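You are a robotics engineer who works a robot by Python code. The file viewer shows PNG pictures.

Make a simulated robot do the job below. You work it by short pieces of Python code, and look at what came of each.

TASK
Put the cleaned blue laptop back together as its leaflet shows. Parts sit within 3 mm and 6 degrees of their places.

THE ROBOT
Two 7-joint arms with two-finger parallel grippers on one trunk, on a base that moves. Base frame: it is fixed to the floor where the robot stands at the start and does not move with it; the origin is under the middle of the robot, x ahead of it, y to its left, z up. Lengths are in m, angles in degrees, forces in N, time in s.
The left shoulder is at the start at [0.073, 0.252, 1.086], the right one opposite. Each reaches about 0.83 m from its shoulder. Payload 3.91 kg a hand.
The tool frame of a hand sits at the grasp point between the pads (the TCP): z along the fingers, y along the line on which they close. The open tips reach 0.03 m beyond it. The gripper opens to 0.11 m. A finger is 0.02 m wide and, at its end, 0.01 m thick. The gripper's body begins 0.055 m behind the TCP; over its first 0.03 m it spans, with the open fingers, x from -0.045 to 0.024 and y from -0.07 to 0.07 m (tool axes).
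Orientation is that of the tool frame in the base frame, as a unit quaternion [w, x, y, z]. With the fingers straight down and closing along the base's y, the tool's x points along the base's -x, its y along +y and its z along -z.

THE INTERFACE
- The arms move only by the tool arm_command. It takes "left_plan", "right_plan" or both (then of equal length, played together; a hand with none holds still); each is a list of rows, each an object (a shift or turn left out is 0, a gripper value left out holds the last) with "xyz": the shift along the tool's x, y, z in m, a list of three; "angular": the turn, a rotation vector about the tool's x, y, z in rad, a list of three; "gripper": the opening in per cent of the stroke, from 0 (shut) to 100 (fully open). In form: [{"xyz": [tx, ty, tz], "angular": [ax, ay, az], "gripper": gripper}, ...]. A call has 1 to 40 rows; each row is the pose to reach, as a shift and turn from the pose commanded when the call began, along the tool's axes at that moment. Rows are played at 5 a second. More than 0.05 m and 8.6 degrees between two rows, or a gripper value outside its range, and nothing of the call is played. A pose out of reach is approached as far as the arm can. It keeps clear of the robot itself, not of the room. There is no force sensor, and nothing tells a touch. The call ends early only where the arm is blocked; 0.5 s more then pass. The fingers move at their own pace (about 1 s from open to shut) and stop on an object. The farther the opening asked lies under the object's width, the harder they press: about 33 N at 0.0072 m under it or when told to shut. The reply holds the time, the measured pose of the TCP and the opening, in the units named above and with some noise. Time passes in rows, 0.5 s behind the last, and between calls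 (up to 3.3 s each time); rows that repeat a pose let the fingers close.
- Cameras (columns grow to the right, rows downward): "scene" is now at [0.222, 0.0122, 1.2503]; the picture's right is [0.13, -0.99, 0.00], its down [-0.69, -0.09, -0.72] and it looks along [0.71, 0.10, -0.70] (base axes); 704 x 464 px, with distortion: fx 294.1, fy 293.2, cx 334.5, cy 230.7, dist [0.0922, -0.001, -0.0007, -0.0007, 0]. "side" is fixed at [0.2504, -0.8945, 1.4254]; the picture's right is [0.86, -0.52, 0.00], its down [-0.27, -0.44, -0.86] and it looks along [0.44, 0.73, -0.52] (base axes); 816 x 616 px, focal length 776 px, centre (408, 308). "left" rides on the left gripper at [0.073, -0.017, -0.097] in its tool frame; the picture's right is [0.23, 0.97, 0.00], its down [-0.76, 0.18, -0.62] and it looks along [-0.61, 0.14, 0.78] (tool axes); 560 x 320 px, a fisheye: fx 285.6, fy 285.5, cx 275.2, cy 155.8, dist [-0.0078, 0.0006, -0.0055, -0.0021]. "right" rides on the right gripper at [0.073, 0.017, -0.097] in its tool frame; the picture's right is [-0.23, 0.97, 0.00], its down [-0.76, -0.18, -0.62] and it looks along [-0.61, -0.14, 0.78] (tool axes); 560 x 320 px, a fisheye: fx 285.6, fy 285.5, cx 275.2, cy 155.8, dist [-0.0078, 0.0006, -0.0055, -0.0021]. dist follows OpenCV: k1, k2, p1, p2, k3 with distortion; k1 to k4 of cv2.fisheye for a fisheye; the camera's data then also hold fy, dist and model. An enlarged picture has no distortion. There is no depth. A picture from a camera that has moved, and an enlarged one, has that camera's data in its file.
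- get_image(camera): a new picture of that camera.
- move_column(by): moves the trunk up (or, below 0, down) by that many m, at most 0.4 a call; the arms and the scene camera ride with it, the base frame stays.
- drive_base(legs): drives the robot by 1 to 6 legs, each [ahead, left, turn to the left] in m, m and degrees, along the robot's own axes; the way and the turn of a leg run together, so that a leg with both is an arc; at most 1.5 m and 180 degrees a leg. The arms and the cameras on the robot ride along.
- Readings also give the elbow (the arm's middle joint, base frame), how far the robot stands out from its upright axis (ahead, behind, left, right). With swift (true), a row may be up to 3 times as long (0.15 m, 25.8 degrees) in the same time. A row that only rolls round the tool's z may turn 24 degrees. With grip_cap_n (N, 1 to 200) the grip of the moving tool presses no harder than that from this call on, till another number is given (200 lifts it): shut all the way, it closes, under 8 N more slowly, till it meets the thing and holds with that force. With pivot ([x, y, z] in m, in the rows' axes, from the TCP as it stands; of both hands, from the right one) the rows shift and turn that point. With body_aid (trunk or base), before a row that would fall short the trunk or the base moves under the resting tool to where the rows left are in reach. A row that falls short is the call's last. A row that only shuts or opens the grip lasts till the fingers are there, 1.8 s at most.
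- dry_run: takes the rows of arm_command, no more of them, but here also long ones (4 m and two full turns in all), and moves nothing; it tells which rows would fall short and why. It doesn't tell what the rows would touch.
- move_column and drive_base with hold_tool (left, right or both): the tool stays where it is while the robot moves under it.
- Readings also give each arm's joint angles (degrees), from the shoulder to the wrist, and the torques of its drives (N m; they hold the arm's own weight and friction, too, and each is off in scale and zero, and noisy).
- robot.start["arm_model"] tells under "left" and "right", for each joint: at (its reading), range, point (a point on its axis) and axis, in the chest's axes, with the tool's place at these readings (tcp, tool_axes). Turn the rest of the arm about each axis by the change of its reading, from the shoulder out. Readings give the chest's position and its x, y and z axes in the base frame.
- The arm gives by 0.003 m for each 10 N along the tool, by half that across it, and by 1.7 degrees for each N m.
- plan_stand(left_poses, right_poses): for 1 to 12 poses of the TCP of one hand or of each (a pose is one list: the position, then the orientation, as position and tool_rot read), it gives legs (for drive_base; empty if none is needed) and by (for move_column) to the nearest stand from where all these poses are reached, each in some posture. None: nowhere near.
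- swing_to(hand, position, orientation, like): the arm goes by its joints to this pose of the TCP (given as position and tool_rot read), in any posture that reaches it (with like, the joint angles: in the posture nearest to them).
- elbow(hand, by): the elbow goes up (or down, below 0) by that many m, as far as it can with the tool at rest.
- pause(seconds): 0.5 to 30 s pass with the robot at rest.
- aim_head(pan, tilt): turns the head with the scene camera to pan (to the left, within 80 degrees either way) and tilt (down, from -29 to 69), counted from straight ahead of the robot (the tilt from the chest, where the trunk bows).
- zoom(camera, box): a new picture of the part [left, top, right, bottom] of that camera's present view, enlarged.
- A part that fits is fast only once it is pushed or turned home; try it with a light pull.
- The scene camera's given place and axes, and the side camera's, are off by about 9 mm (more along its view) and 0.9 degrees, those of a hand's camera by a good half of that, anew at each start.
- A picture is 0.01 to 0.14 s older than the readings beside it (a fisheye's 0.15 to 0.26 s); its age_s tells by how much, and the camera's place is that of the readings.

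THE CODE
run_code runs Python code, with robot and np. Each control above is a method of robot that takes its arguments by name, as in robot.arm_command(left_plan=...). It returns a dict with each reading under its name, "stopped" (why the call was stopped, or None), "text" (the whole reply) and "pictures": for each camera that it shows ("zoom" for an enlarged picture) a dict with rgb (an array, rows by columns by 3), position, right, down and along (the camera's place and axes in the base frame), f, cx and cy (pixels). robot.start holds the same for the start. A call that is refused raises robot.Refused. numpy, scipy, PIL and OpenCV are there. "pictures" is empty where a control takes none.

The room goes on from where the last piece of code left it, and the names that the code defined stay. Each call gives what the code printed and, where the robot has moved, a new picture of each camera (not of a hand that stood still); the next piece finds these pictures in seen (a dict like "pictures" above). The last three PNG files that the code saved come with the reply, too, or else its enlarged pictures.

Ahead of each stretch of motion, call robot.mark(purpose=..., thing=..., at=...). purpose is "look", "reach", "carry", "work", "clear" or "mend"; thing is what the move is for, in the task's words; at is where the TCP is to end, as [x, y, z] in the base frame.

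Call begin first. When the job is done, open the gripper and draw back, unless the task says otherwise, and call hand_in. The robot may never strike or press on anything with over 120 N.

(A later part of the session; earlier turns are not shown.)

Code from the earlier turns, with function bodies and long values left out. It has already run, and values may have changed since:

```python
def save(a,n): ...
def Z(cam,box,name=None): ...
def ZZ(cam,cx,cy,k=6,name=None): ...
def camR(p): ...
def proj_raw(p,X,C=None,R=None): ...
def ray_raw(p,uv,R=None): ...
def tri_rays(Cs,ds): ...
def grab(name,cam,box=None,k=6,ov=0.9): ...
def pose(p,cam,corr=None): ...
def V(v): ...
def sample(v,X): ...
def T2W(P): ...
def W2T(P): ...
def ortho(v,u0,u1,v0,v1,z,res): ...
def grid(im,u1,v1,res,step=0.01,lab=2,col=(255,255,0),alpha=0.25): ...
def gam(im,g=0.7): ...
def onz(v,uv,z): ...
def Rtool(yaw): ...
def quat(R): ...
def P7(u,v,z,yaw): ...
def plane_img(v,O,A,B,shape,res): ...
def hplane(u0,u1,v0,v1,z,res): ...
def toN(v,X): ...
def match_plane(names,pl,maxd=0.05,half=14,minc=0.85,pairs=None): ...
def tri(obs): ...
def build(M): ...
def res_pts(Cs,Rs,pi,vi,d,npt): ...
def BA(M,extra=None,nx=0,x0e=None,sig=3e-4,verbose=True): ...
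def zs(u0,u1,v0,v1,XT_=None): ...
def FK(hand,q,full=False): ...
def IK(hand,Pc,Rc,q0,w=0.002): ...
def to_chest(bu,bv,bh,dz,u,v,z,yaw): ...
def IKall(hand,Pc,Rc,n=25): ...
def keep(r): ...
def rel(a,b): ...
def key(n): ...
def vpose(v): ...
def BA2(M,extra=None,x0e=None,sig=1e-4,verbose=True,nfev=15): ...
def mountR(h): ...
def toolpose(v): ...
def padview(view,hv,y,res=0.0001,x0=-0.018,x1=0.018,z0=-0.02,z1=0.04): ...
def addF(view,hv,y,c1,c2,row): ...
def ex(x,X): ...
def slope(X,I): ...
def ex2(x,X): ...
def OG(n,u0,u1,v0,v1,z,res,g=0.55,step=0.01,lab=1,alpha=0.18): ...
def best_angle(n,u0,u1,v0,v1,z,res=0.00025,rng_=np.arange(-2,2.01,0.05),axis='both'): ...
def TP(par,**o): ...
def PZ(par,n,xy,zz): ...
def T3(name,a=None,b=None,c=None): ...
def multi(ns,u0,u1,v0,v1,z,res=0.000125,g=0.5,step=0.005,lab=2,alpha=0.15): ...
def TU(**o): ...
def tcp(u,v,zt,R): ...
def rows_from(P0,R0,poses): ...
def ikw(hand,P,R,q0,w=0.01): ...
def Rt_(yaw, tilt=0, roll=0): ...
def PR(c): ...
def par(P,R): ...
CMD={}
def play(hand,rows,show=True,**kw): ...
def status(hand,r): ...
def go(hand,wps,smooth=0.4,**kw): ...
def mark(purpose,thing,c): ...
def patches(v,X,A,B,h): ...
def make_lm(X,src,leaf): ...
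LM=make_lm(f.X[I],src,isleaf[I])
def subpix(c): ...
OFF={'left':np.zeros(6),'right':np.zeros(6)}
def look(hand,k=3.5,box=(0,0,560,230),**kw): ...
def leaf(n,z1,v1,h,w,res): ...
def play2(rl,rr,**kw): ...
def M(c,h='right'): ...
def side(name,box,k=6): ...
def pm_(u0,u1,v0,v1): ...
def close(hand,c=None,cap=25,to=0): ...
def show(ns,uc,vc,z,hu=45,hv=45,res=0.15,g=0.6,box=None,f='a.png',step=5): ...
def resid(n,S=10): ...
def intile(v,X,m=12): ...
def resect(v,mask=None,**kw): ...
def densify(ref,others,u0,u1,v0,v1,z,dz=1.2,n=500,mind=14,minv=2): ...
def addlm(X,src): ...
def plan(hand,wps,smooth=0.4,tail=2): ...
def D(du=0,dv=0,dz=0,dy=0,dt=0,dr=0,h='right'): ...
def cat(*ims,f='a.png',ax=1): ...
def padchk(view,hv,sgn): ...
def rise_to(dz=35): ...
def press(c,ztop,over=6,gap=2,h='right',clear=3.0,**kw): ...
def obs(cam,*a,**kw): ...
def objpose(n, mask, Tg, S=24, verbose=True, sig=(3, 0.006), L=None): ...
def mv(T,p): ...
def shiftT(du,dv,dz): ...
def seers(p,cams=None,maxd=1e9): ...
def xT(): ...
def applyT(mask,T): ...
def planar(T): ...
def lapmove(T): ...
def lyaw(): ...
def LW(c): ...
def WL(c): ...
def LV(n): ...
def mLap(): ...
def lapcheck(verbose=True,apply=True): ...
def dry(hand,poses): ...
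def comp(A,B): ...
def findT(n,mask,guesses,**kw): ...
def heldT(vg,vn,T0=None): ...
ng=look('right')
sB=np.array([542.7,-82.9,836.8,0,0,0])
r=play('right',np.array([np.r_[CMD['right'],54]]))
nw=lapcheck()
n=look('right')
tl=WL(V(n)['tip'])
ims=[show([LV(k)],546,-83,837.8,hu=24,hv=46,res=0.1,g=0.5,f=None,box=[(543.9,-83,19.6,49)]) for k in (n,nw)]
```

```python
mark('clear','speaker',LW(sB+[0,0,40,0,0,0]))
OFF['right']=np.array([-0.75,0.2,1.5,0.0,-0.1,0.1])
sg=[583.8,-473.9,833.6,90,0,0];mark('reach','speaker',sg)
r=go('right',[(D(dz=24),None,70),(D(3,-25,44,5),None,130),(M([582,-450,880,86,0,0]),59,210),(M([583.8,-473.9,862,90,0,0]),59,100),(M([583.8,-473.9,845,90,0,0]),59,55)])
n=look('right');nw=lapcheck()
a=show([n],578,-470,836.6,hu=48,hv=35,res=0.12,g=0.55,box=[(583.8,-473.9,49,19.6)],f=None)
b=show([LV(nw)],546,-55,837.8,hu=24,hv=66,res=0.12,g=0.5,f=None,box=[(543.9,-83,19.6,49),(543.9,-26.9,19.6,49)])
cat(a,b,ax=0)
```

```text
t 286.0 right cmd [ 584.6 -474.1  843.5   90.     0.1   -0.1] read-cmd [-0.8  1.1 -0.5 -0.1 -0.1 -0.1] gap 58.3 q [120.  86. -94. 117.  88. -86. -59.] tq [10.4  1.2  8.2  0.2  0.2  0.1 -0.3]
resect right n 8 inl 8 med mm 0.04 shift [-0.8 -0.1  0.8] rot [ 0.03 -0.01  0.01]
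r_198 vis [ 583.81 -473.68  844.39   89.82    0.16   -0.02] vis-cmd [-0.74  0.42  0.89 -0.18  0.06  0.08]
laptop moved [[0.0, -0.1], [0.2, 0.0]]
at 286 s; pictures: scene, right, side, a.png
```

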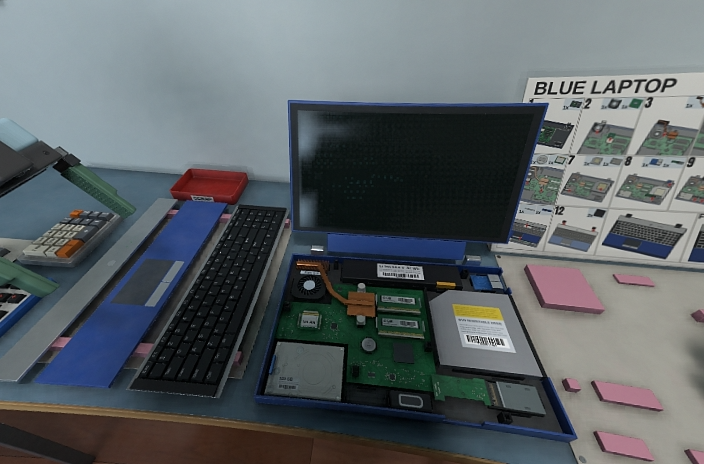

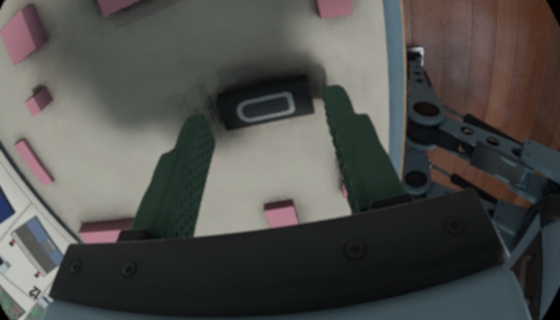

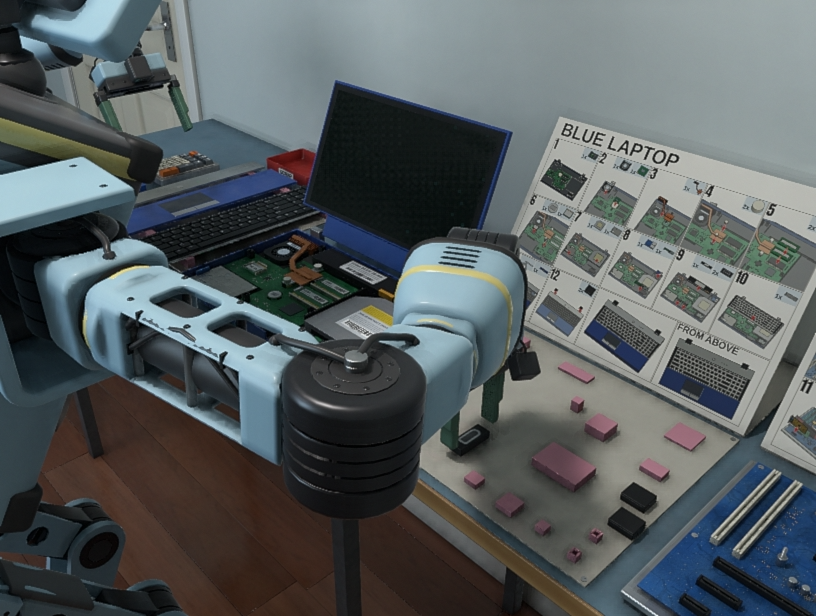

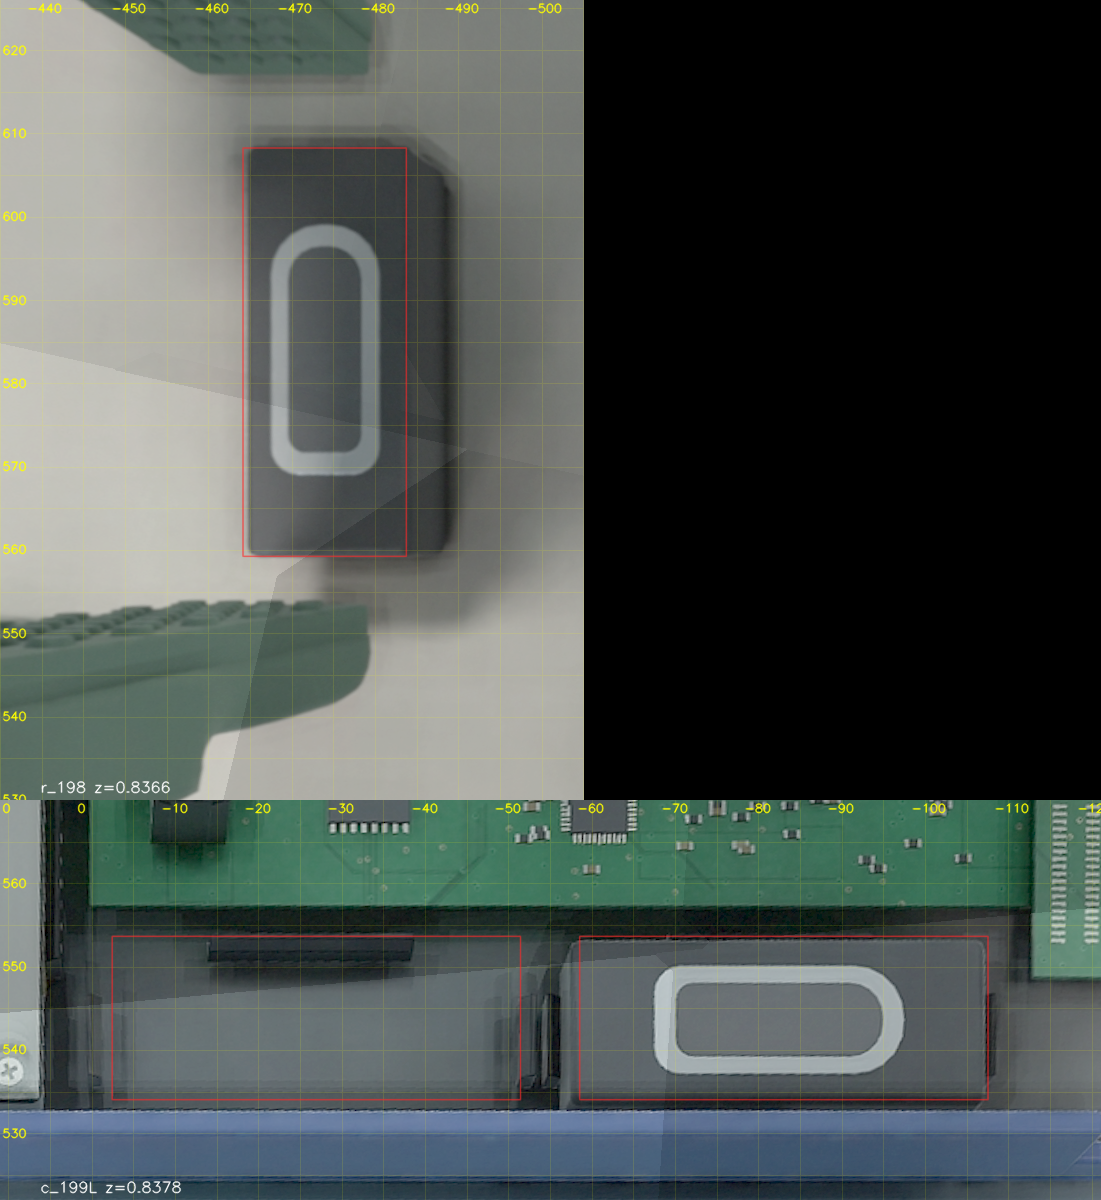

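```python
go('right',[(M([583.9,-473.9,833.5,90,0,0]),55,30)],tail=1)
gp=close('right',cap=15);ng=look('right');tg=V(ng)['tip'];assert 47<gp<51
off=np.array([584.0,-473.95])-tg[:2];print(off)
sA=np.array([543.9-off[1],-26.9+off[0],838.8,0,0,0]);mark('carry','speaker',LW(sA))
OFF['right']=np.array([-0.6,0.7,1.5,0.0,-0.15,0.1])
r=go('right',[(D(dz=28),None,70),(M([580,-440,880,82,0,0]),None,140),(M(LW(sA+[3,-20,40,3,0,0])),None,210),(M(LW(sA+[0.3,0,24,0,0,0])),None,80),(M(LW(sA+[0,0,8,0,0,0])),None,45)])
nw=lapcheck();n=look('right');tl=WL(V(n)['tip']);print(tl.round(2),r['right_finger_gap'])
ims=[show([LV(k)],546,-27,tl[2]+836.6-tg[2],hu=24,hv=46,res=0.1,g=0.5,f=None,box=[(543.9,-26.9,19.6,49),(543.9,-26.9,13,30.1)]) for k in (n,nw)]
cat(*ims,ax=0)
```

```text
t 287.8 right cmd [ 584.6 -474.3  832.6   90.2   -0.1   -0.1] read-cmd [ 0.7 -1.3 -1.4  0.2  0.3  0.2] gap 55.2 q [119.  85. -95. 117.  87. -84. -60.] tq [ 9.8  1.3  8.2  0.1  0.2  0.1 -0.4]
t 288.7 right cmd [ 584.6 -474.3  832.6   90.2   -0.1   -0.1] read-cmd [ 0.6 -1.3 -1.5  0.2  0.3  0. ] gap 49.3 q [119.  85. -95. 117.  87. -84. -60.] tq [10.4  1.4  8.2  0.   0.3  0.1 -0.4]
resect right n 6 inl 6 med mm 0.03 shift [-0.1  1.   0.1] rot [0.02 0.   0.03]
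r_200 vis [ 584.31 -474.84  833.73   90.37    0.13   -0.09] vis-cmd [-0.34 -0.52  1.12  0.2   0.2  -0.01]
[-0.3074  0.8862]
t 293.2 right cmd [541.8 -42.5 845.3   1.8   0.2  -0.1] read-cmd [-0.2 -0.5 -1.1 -0.3  0.1  0. ] gap 49.2 q [120.  17. -94. 121.  87. -87. 102.] tq [17.7  0.6  7.8 -0.2  0.2  0.2 -0.4]
laptop moved [[-0.1, -0.1], [-0.0, -0.1]]
resect right n 55 inl 48 med mm 0.03 shift [-0.3  0.3  1.5] rot [-0.01 -0.1   0.01]
r_202 vis [540.74 -42.76 846.91   1.55   0.32  -0.15] vis-cmd [-1.11 -0.24  1.61 -0.2   0.17 -0.05]
[542.48 -28.13 846.91  -0.2    0.32  -0.15] 0.0492
at 293 s; pictures: scene, right, side, a.png
```

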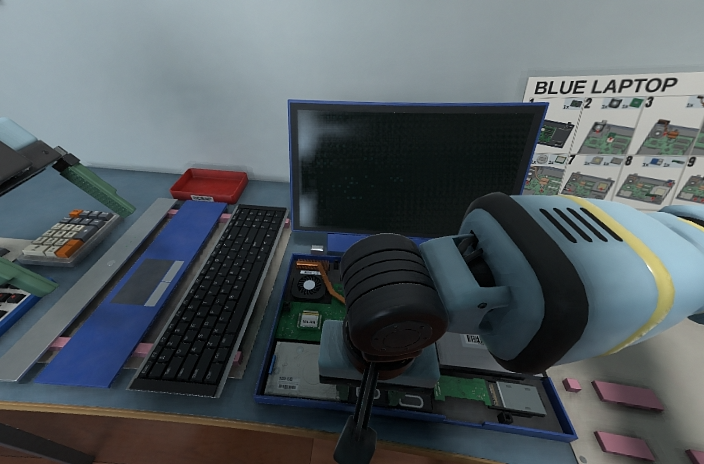

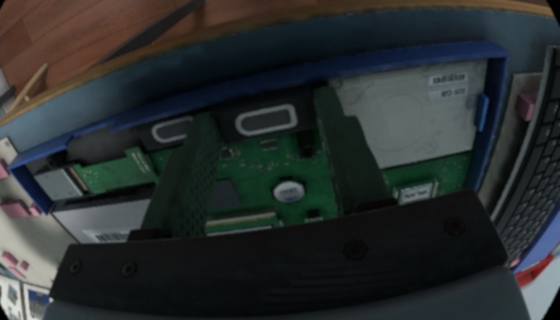

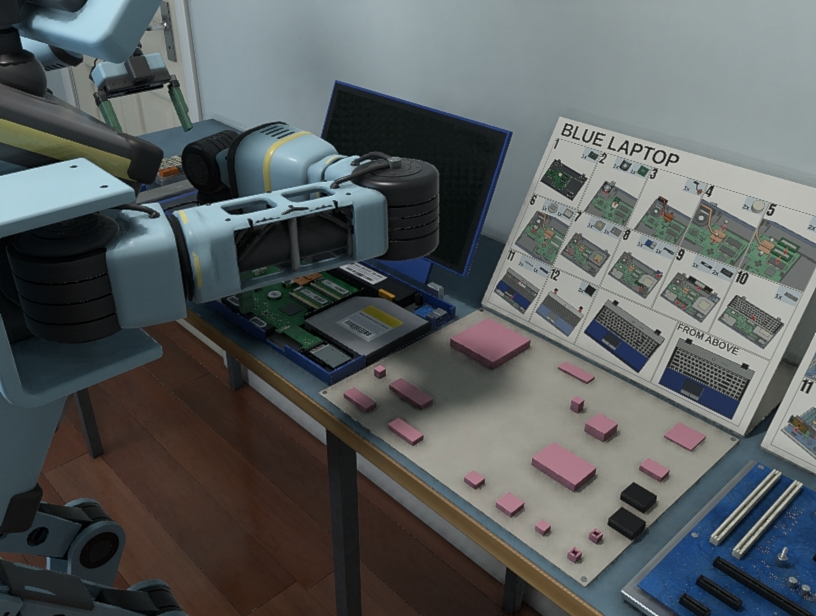

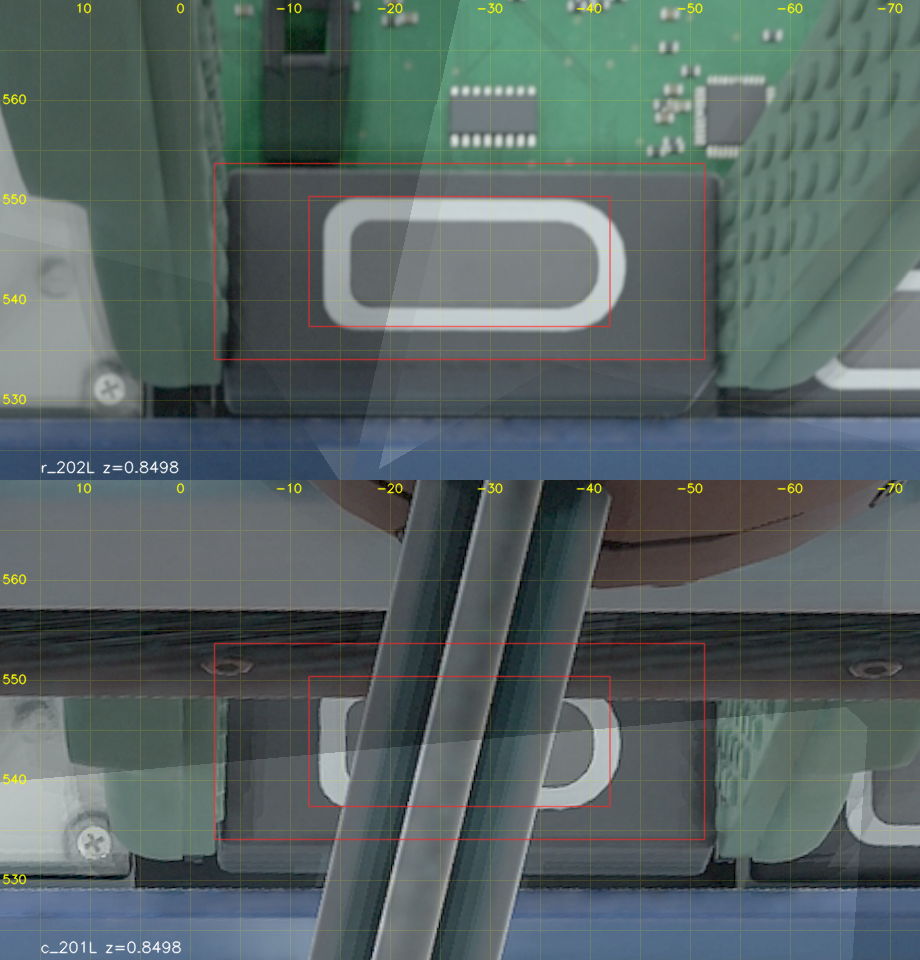

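```python
t0=tl.copy()
r=go('right',[(D(0.3,1.0,-8.0,0.2),None,18)],tail=1)
n=look('right');tl=WL(V(n)['tip']);ring=np.array([543.55,-28.4])+(tl-t0)[:2];print(tl.round(2),ring)
if np.abs(ring-[543.9,-26.9]).max()<0.9:
    r=play('right',np.array([np.r_[CMD['right'],54]]))
    n=look('right')
nw=lapcheck()
ims=[show([LV(k)],546,-27,837.8,hu=24,hv=46,res=0.1,g=0.5,f=None,box=[(543.9,-26.9,19.6,49),(543.9,-26.9,13,30.1)]) for k in (n,nw)]
cat(*ims,ax=0)
```

```text
t 294.8 right cmd [542.1 -41.5 837.3   2.    0.2  -0.1] read-cmd [-0.2  0.1 -0.4  0.1  0.2  0. ] gap 49.2 q [119.  17. -95. 120.  86. -86. 101.] tq [17.6  0.6  8.2 -0.1  0.2  0.1 -0.3]
resect right n 39 inl 37 med mm 0.03 shift [-0.5  0.4  0.8] rot [-0.05 -0.04 -0.03]
r_203 vis [541.   -41.41 838.52   2.06   0.34  -0.12] vis-cmd [-1.15  0.1   1.22  0.11  0.19 -0.02]
[542.78 -26.8  838.52   0.31   0.34  -0.12] [543.8469 -27.0612]
t 295.4 right cmd [542.1 -41.5 837.3   2.    0.2  -0.1] read-cmd [-0.2  0.1 -0.4  0.1  0.2  0. ] gap 54.0 q [119.  17. -95. 120.  86. -86. 101.] tq [18.2  0.6  8.1  0.1  0.2  0.1 -0.4]
resect right n 45 inl 43 med mm 0.04 shift [-0.7  1.5  0.7] rot [-0.05 -0.06 -0.03]
r_204 vis [540.96 -40.45 838.4    2.04   0.36  -0.11] vis-cmd [-1.19  1.07  1.1   0.09  0.21 -0.01]
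laptop moved [[-0.1, -0.1], [0.1, 0.0]]
at 295 s; pictures: scene, right, side, a.png
```

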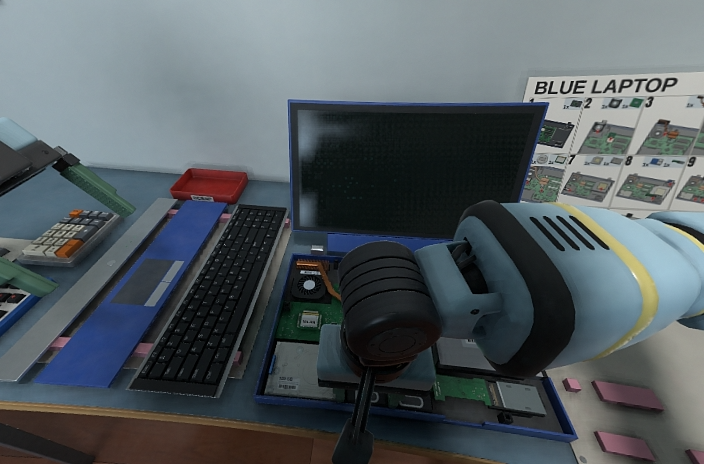

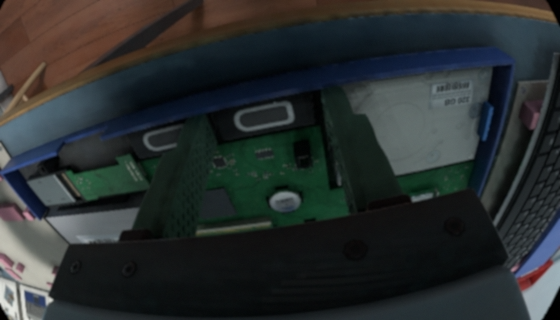

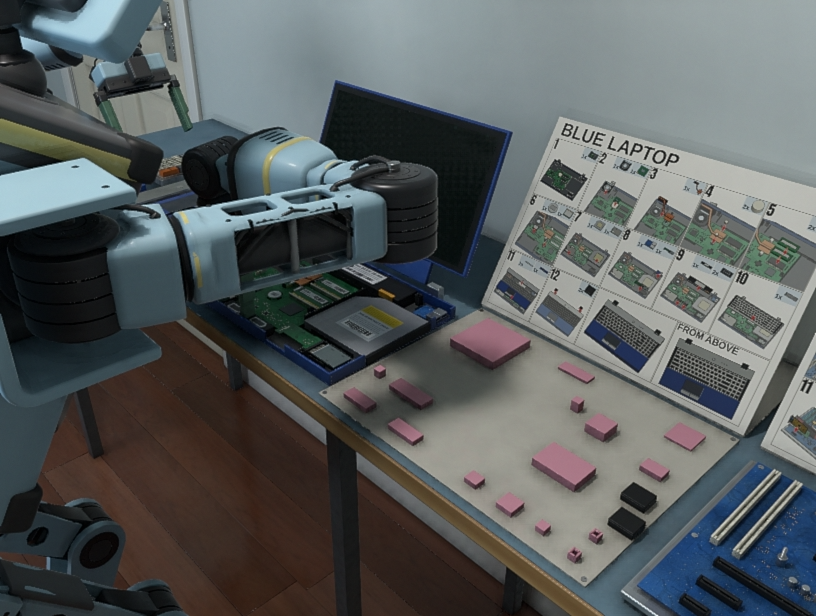

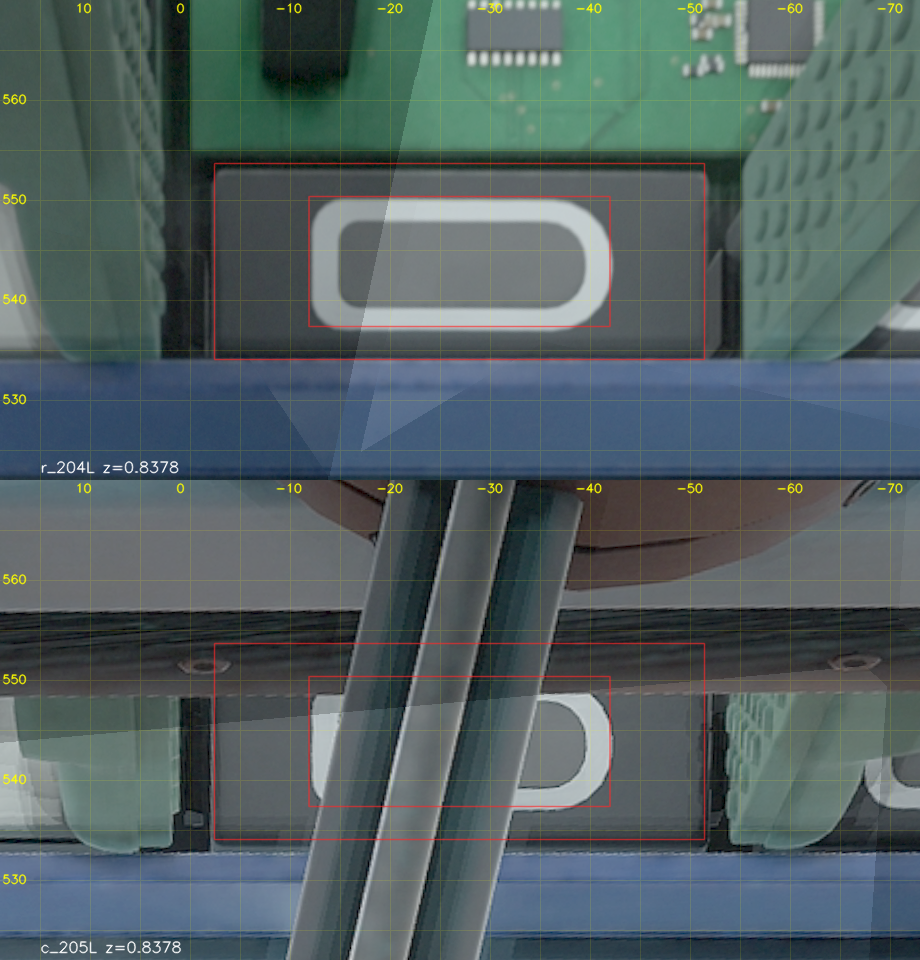

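```python
nk=obs('scene',500,920,120,470,z=840)
nl=look('left',k=3.5,box=(150,0,560,200),S=40)
print(seers([700,205,847])[:8]);print(seers([540,205,847])[:8]);print(seers([860,205,847])[:8]);print(seers([700,330,847])[:8]);print(seers([700,410,847])[:8])
im=show([nk],705,295,847.5,hu=205,hv=165,res=0.27,g=0.55,step=10)
```

```text
resect scene n 188 inl 173 med mm 0.04 shift [-0.1 -0.1 -0. ] rot [ 0.02 -0.01 -0.01]
resect left n 145 inl 121 med mm 0.13 shift [ 0.4 -1.8  1.4] rot [-0.05  0.01 -0.01]
l_207 vis [615.09 284.98 999.82 -89.82  32.04   0.06] vis-cmd [ 0.09 -0.02 -0.18  0.18  0.04  0.06]
[('r_97', 213, [-128, -121, 120]), ('r_35', 218, [-62, -178, 112]), ('r_31', 225, [-62, -176, 128]), ('r_51', 240, [-62, -201, 117]), ('r_48', 242, [-62, -201, 119]), ('r_45', 245, [-61, -201, 127]), ('r_63', 261, [-124, -201, 113]), ('r_62', 262, [-124, -202, 113])]
[('r_135', 221, [10, -177, 133]), ('r_202L', 254, [-68, -213, 121]), ('r_8', 271, [149, -200, 108]), ('r_25', 274, [149, -201, 112]), ('r_4', 275, [149, -199, 120]), ('l_207', 302, [61, 201, 218]), ('r_16', 333, [117, -292, 111]), ('r_21', 333, [117, -292, 111])]
[('r_54', 320, [-222, -201, 114]), ('r_55', 320, [-222, -201, 115]), ('r_51', 321, [-222, -201, 117]), ('r_48', 322, [-222, -201, 119]), ('r_45', 324, [-221, -201, 127]), ('r_97', 335, [-288, -121, 120]), ('r_39', 356, [-256, -220, 116]), ('r_62', 365, [-284, -202, 113])]
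[('l_207', 251, [-99, 76, 218]), ('r_97', 302, [-128, -246, 120]), ('r_35', 328, [-62, -303, 112]), ('r_31', 332, [-62, -301, 128]), ('left1', 471, [-153, -318, 312]), ('left0', 592, [-340, -371, 312]), ('c_171L', 602, [-293, -330, 411]), ('c_185L', 602, [-292, -330, 410])]
[('left1', 528, [-153, -398, 312]), ('left0', 645, [-340, -451, 312]), ('c_185L', 649, [-292, -410, 410]), ('c_187L', 649, [-292, -410, 410]), ('c_189L', 649, [-292, -410, 411]), ('c_171L', 650, [-293, -410, 411]), ('c_173L', 650, [-293, -410, 411]), ('c_193L', 650, [-293, -410, 412])]
at 295 s; pictures: a.png
```

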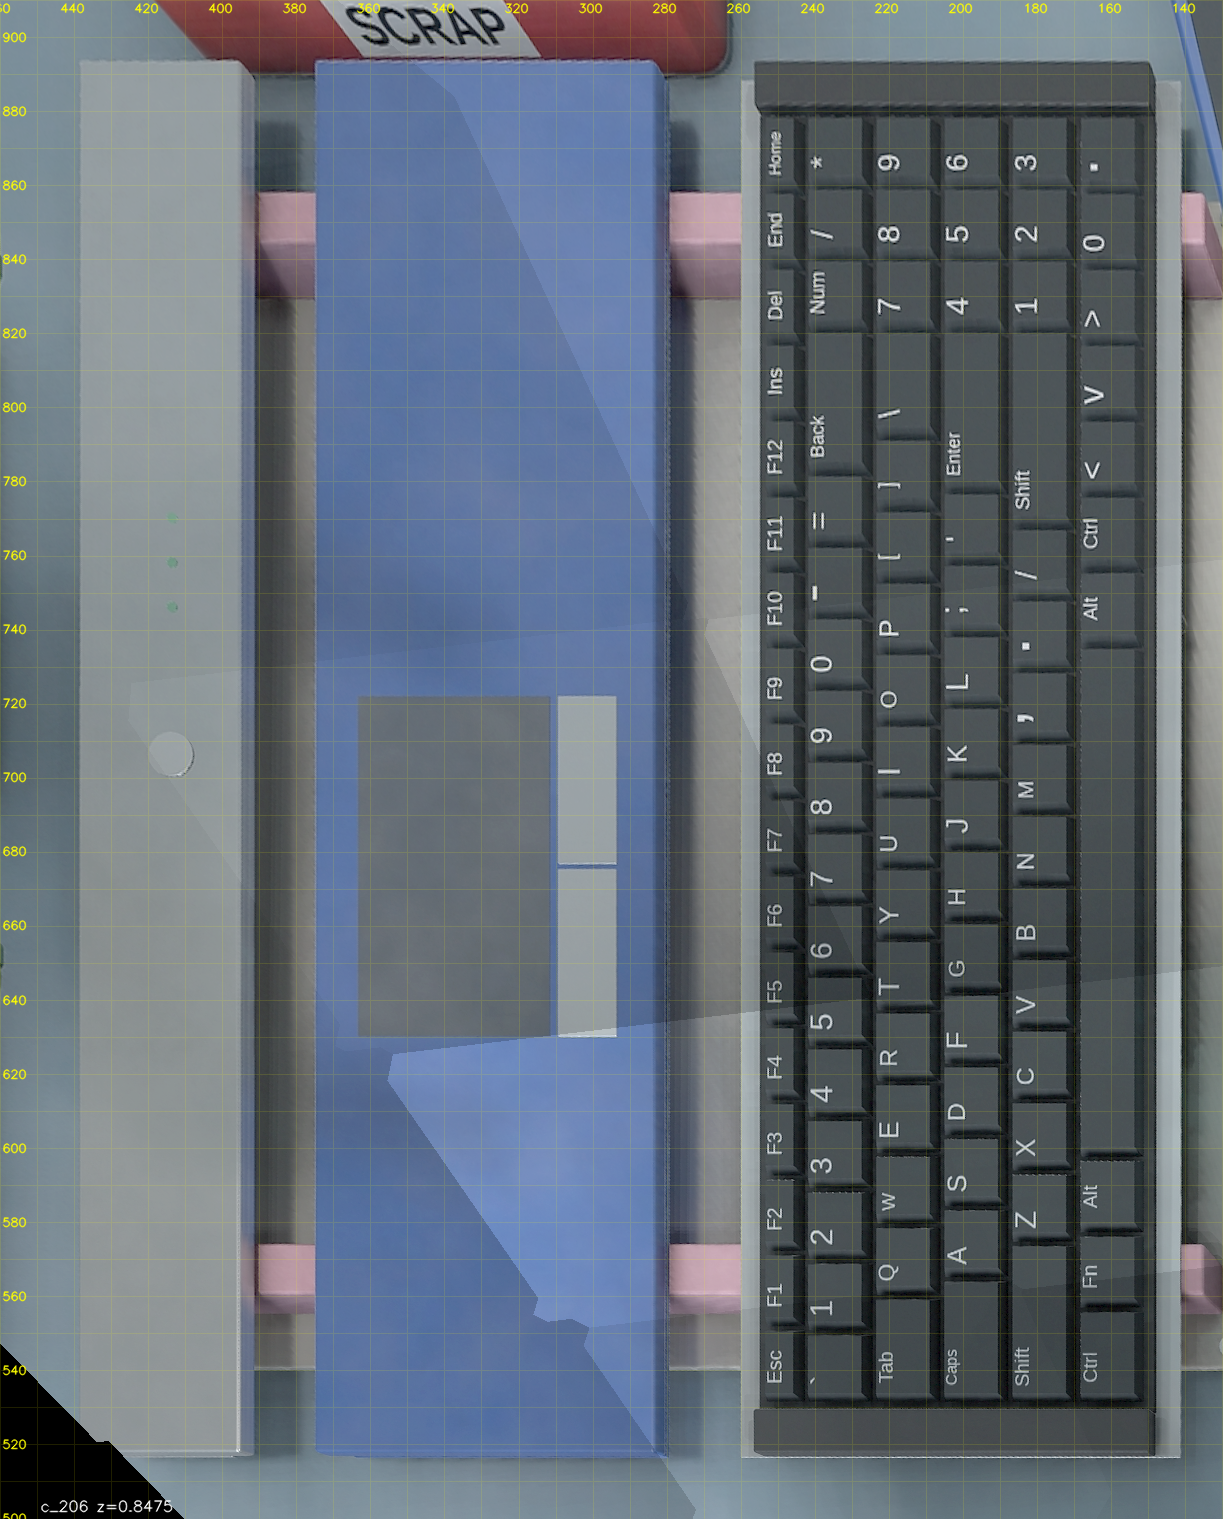

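```python
nr=look('right',k=4,box=(420,30,560,260))
save(gam(ZZ('scene',175,380,6)['rgb'],0.6),'a.png')
save(gam(ZZ('right',520,150,5)['rgb'],0.5),'b.png')
save(gam(ZZ('side',200,215,6)['rgb'],0.6),'c.png')
```

```text
resect right n 10 inl 8 med mm 0.05 shift [-0.6  1.2  0.6] rot [ 0.01 -0.02  0.  ]
r_208 vis [540.99 -40.55 838.28   2.07   0.32  -0.17] vis-cmd [-1.15  0.96  0.98  0.12  0.17 -0.07]
at 295 s; pictures: a.png, b.png, c.png
```

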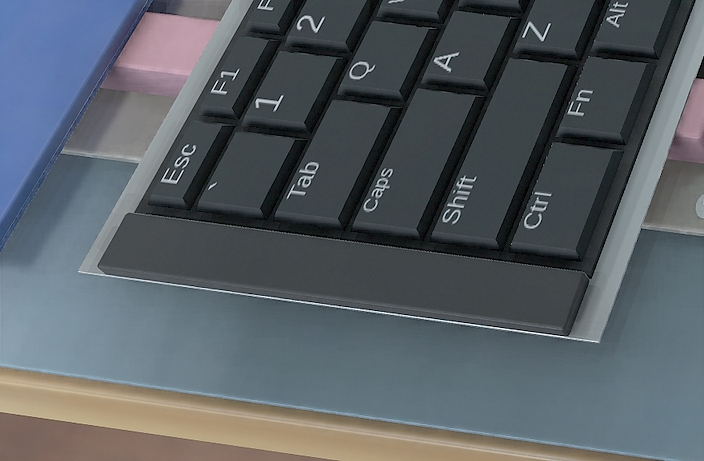

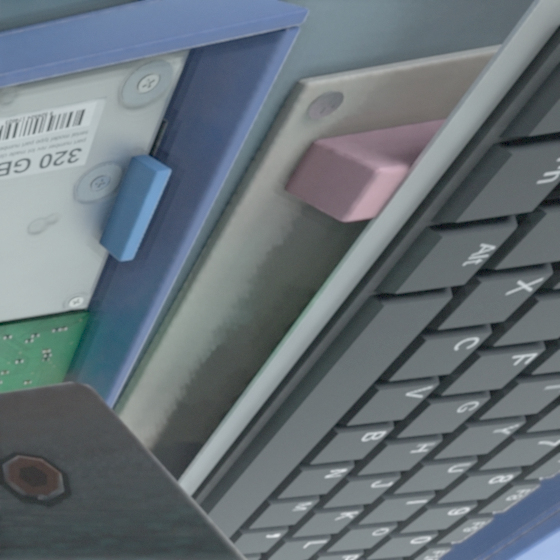

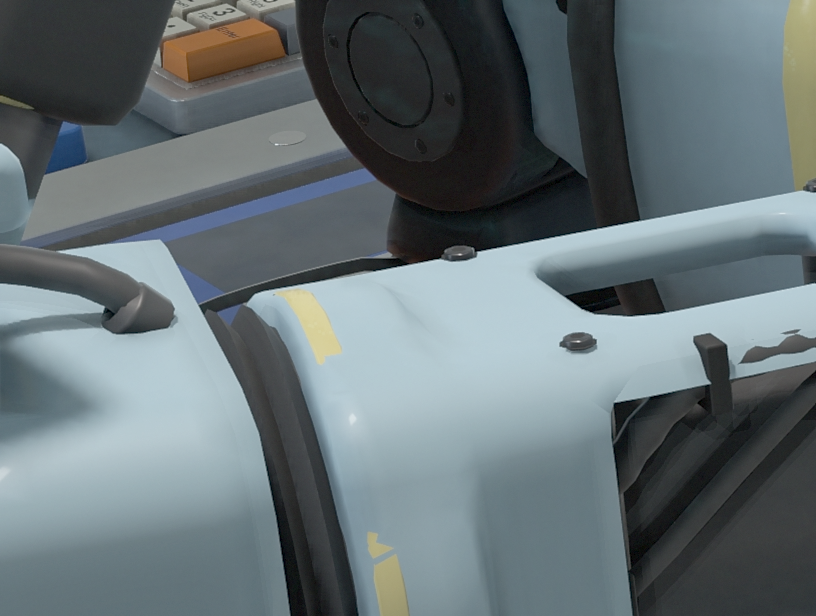

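```python
nl2=look('left',k=4,box=(60,0,560,200),S=40)
ims=[show([k],555,205,847.5,hu=42,hv=75,res=0.11,g=0.55,f=None) for k in (nl2,nk)]
cat(*ims,ax=0,f='a.png')
ims=[show([k],555,205,843,hu=42,hv=75,res=0.11,g=0.55,f=None) for k in (nl2,nk)]
cat(*ims,ax=0,f='b.png')
```

```text
resect left n 172 inl 132 med mm 0.14 shift [ 0.4 -1.7  1.3] rot [-0.08  0.   -0.01]
l_209 vis [615.14 285.05 999.79 -89.82  32.06   0.06] vis-cmd [ 0.14  0.05 -0.21  0.18  0.06  0.06]
at 295 s; pictures: a.png, b.png
```

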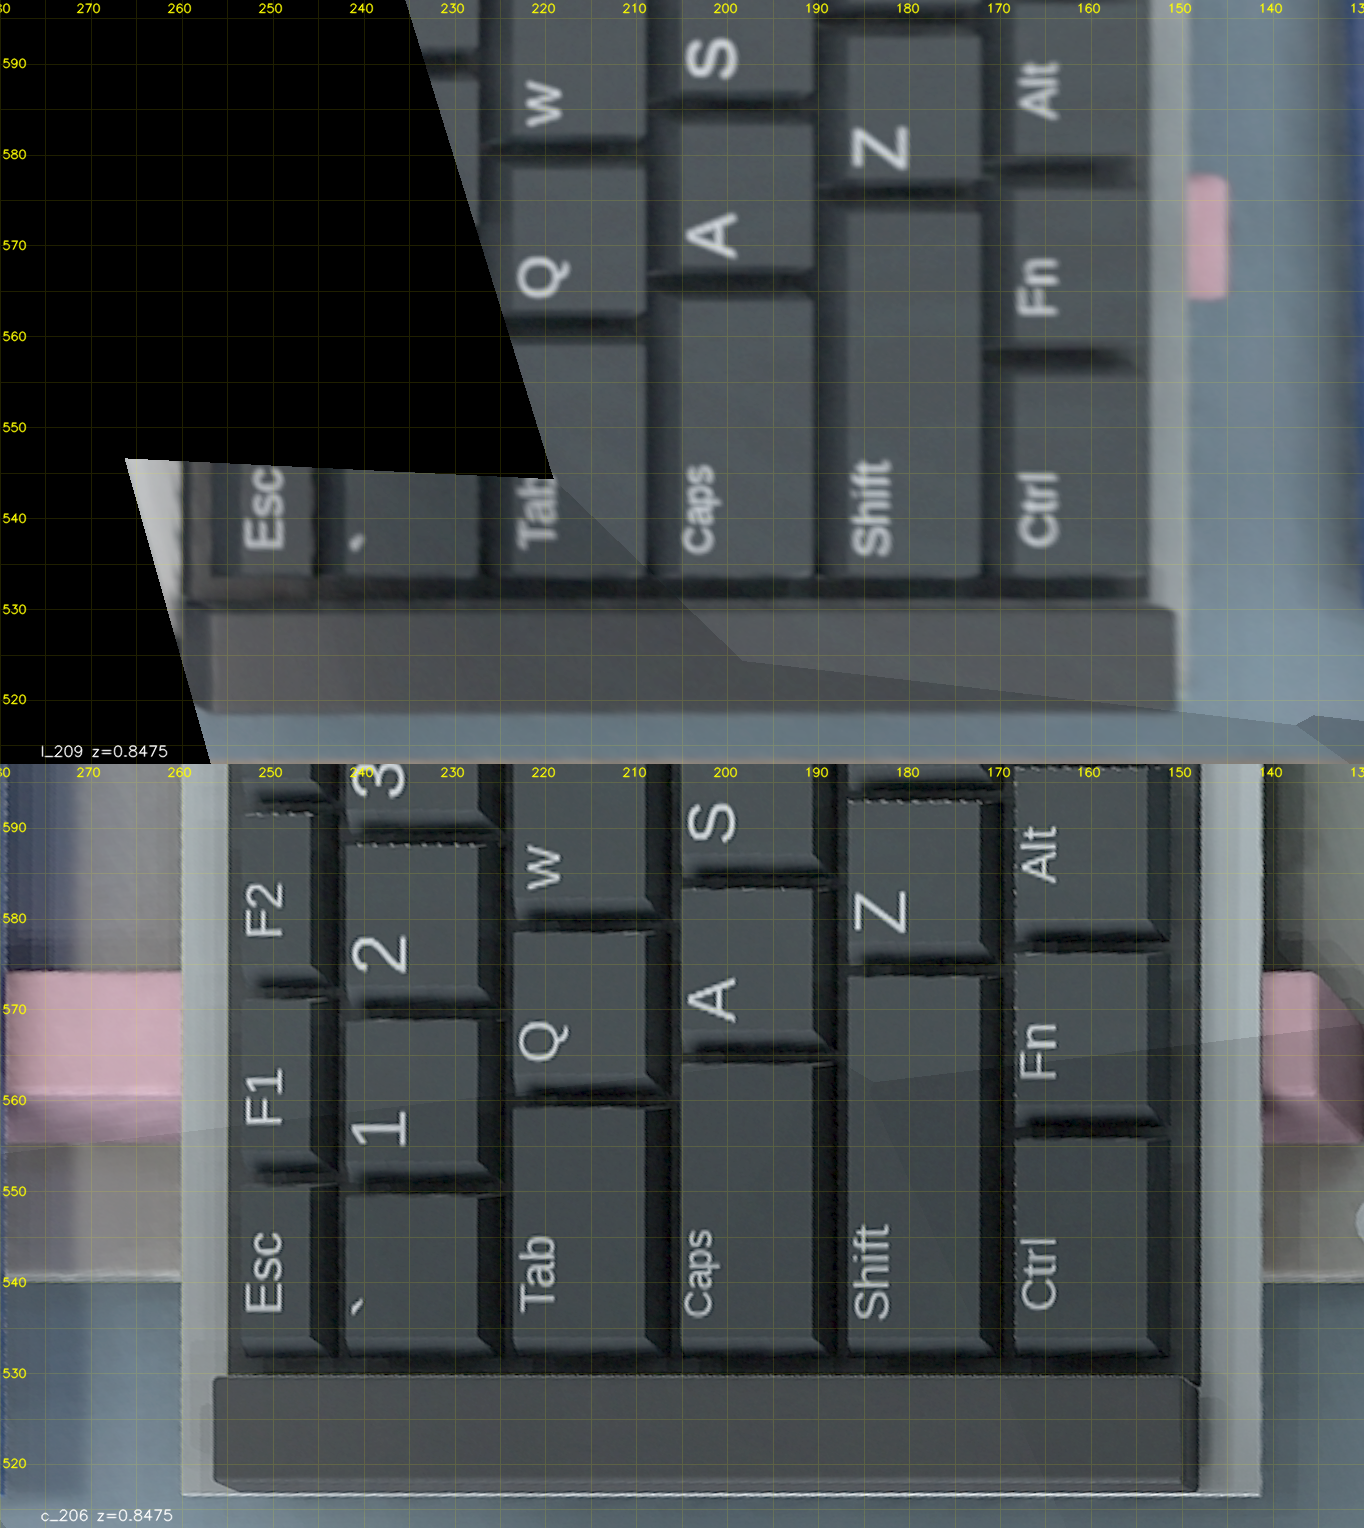

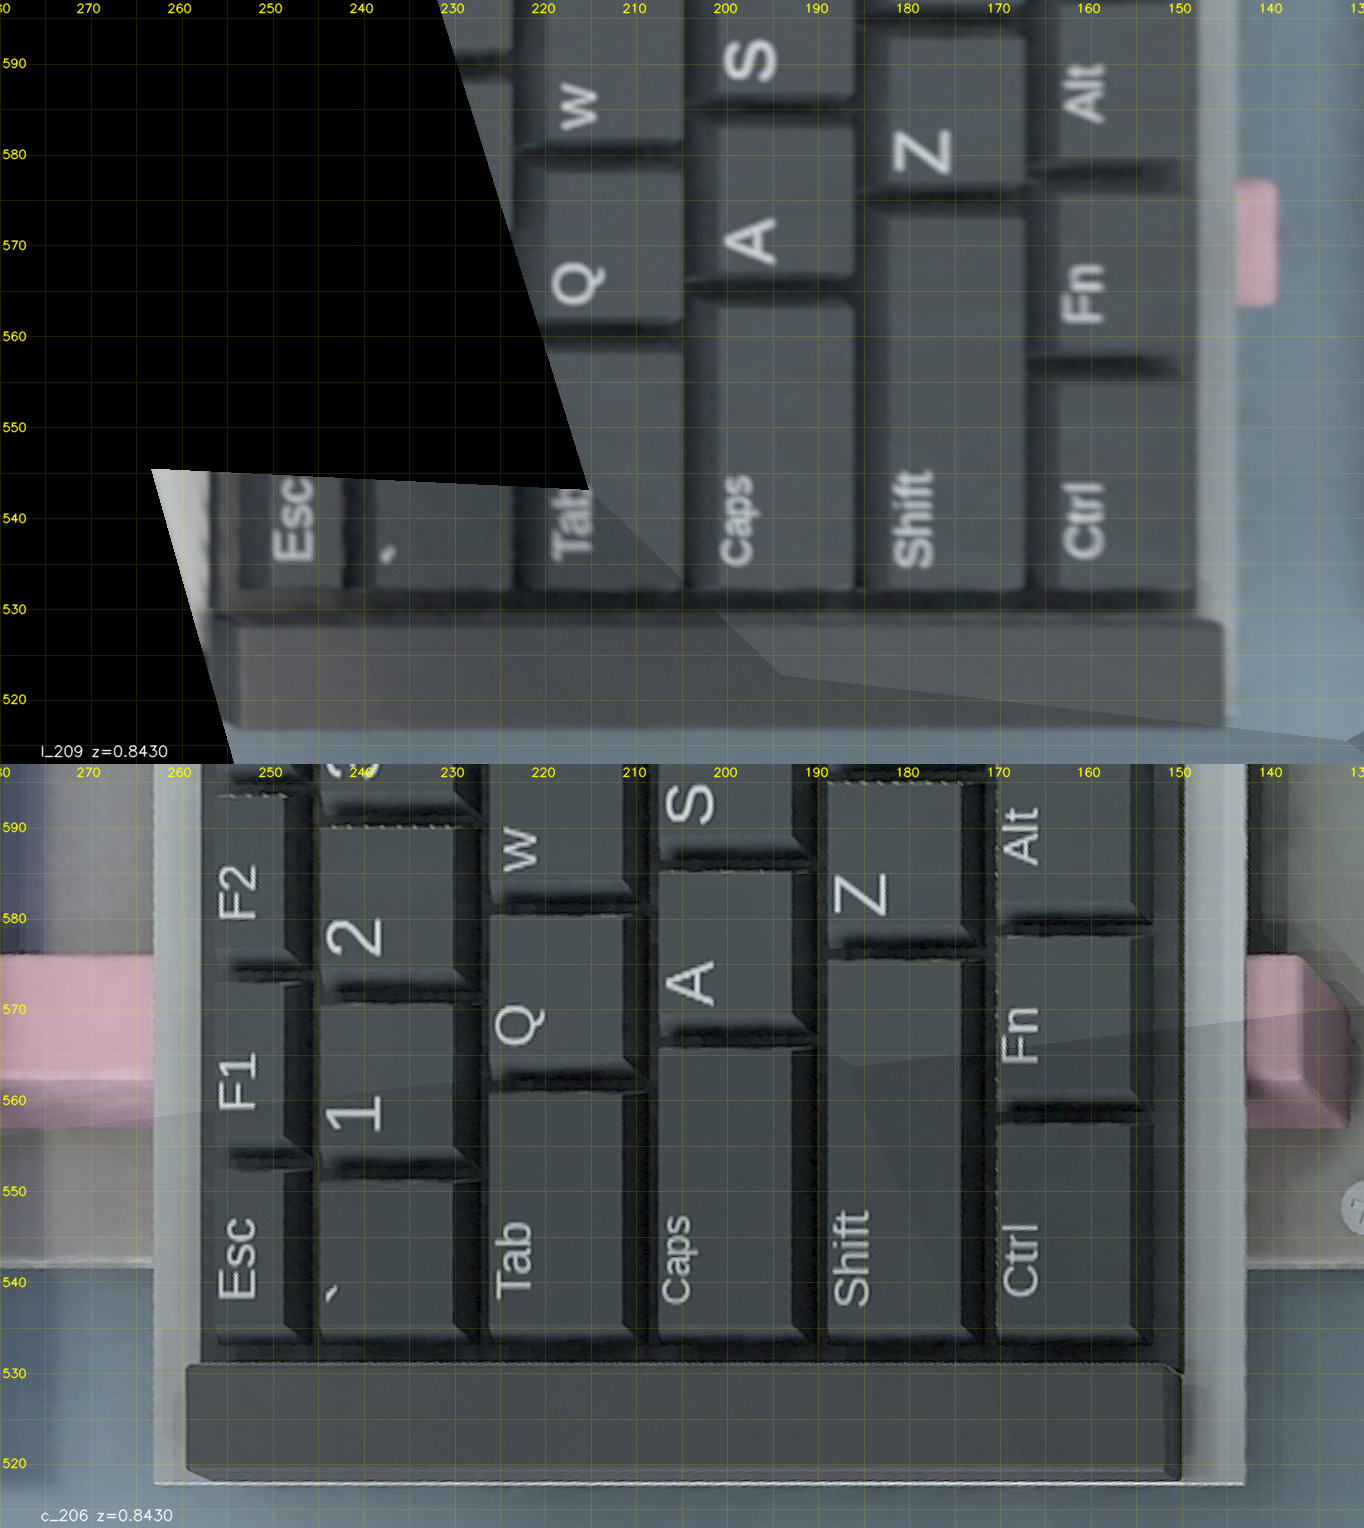

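```python
print([ (k,d,o) for k,d,o in seers([676,330,847]) if not k.startswith('c_')][:12])
print([ (k,d,o) for k,d,o in seers([706,415,847]) if not k.startswith('c_')][:12])
ims=[show([k],700,358,846,hu=28,hv=92,res=0.12,g=0.6,f=None) for k in (nk,'side1','left1')]
cat(*ims,ax=0,f='a.png')
ims=[show([k],535,358,846,hu=28,hv=92,res=0.12,g=0.6,f=None) for k in (nk,'scene0','left1')]
cat(*ims,ax=0,f='b.png')
```

```text
[('l_207', 242, [-75, 76, 218]), ('l_209', 242, [-75, 76, 218]), ('left1', 463, [-129, -318, 312]), ('left0', 578, [-316, -371, 312]), ('scene1', 603, [-272, -349, 411]), ('scene0', 720, [-460, -372, 411]), ('r_1', 1002, [23, -971, 251]), ('side0', 1526, [-631, -1261, 586]), ('side1', 1526, [-631, -1261, 586])]
[('left1', 533, [-159, -403, 312]), ('left0', 652, [-346, -456, 312]), ('scene1', 669, [-302, -434, 411]), ('scene0', 786, [-490, -457, 411]), ('r_1', 1085, [-7, -1056, 251]), ('side0', 1609, [-661, -1346, 586]), ('side1', 1609, [-661, -1346, 586])]
at 295 s; pictures: a.png, b.png
```

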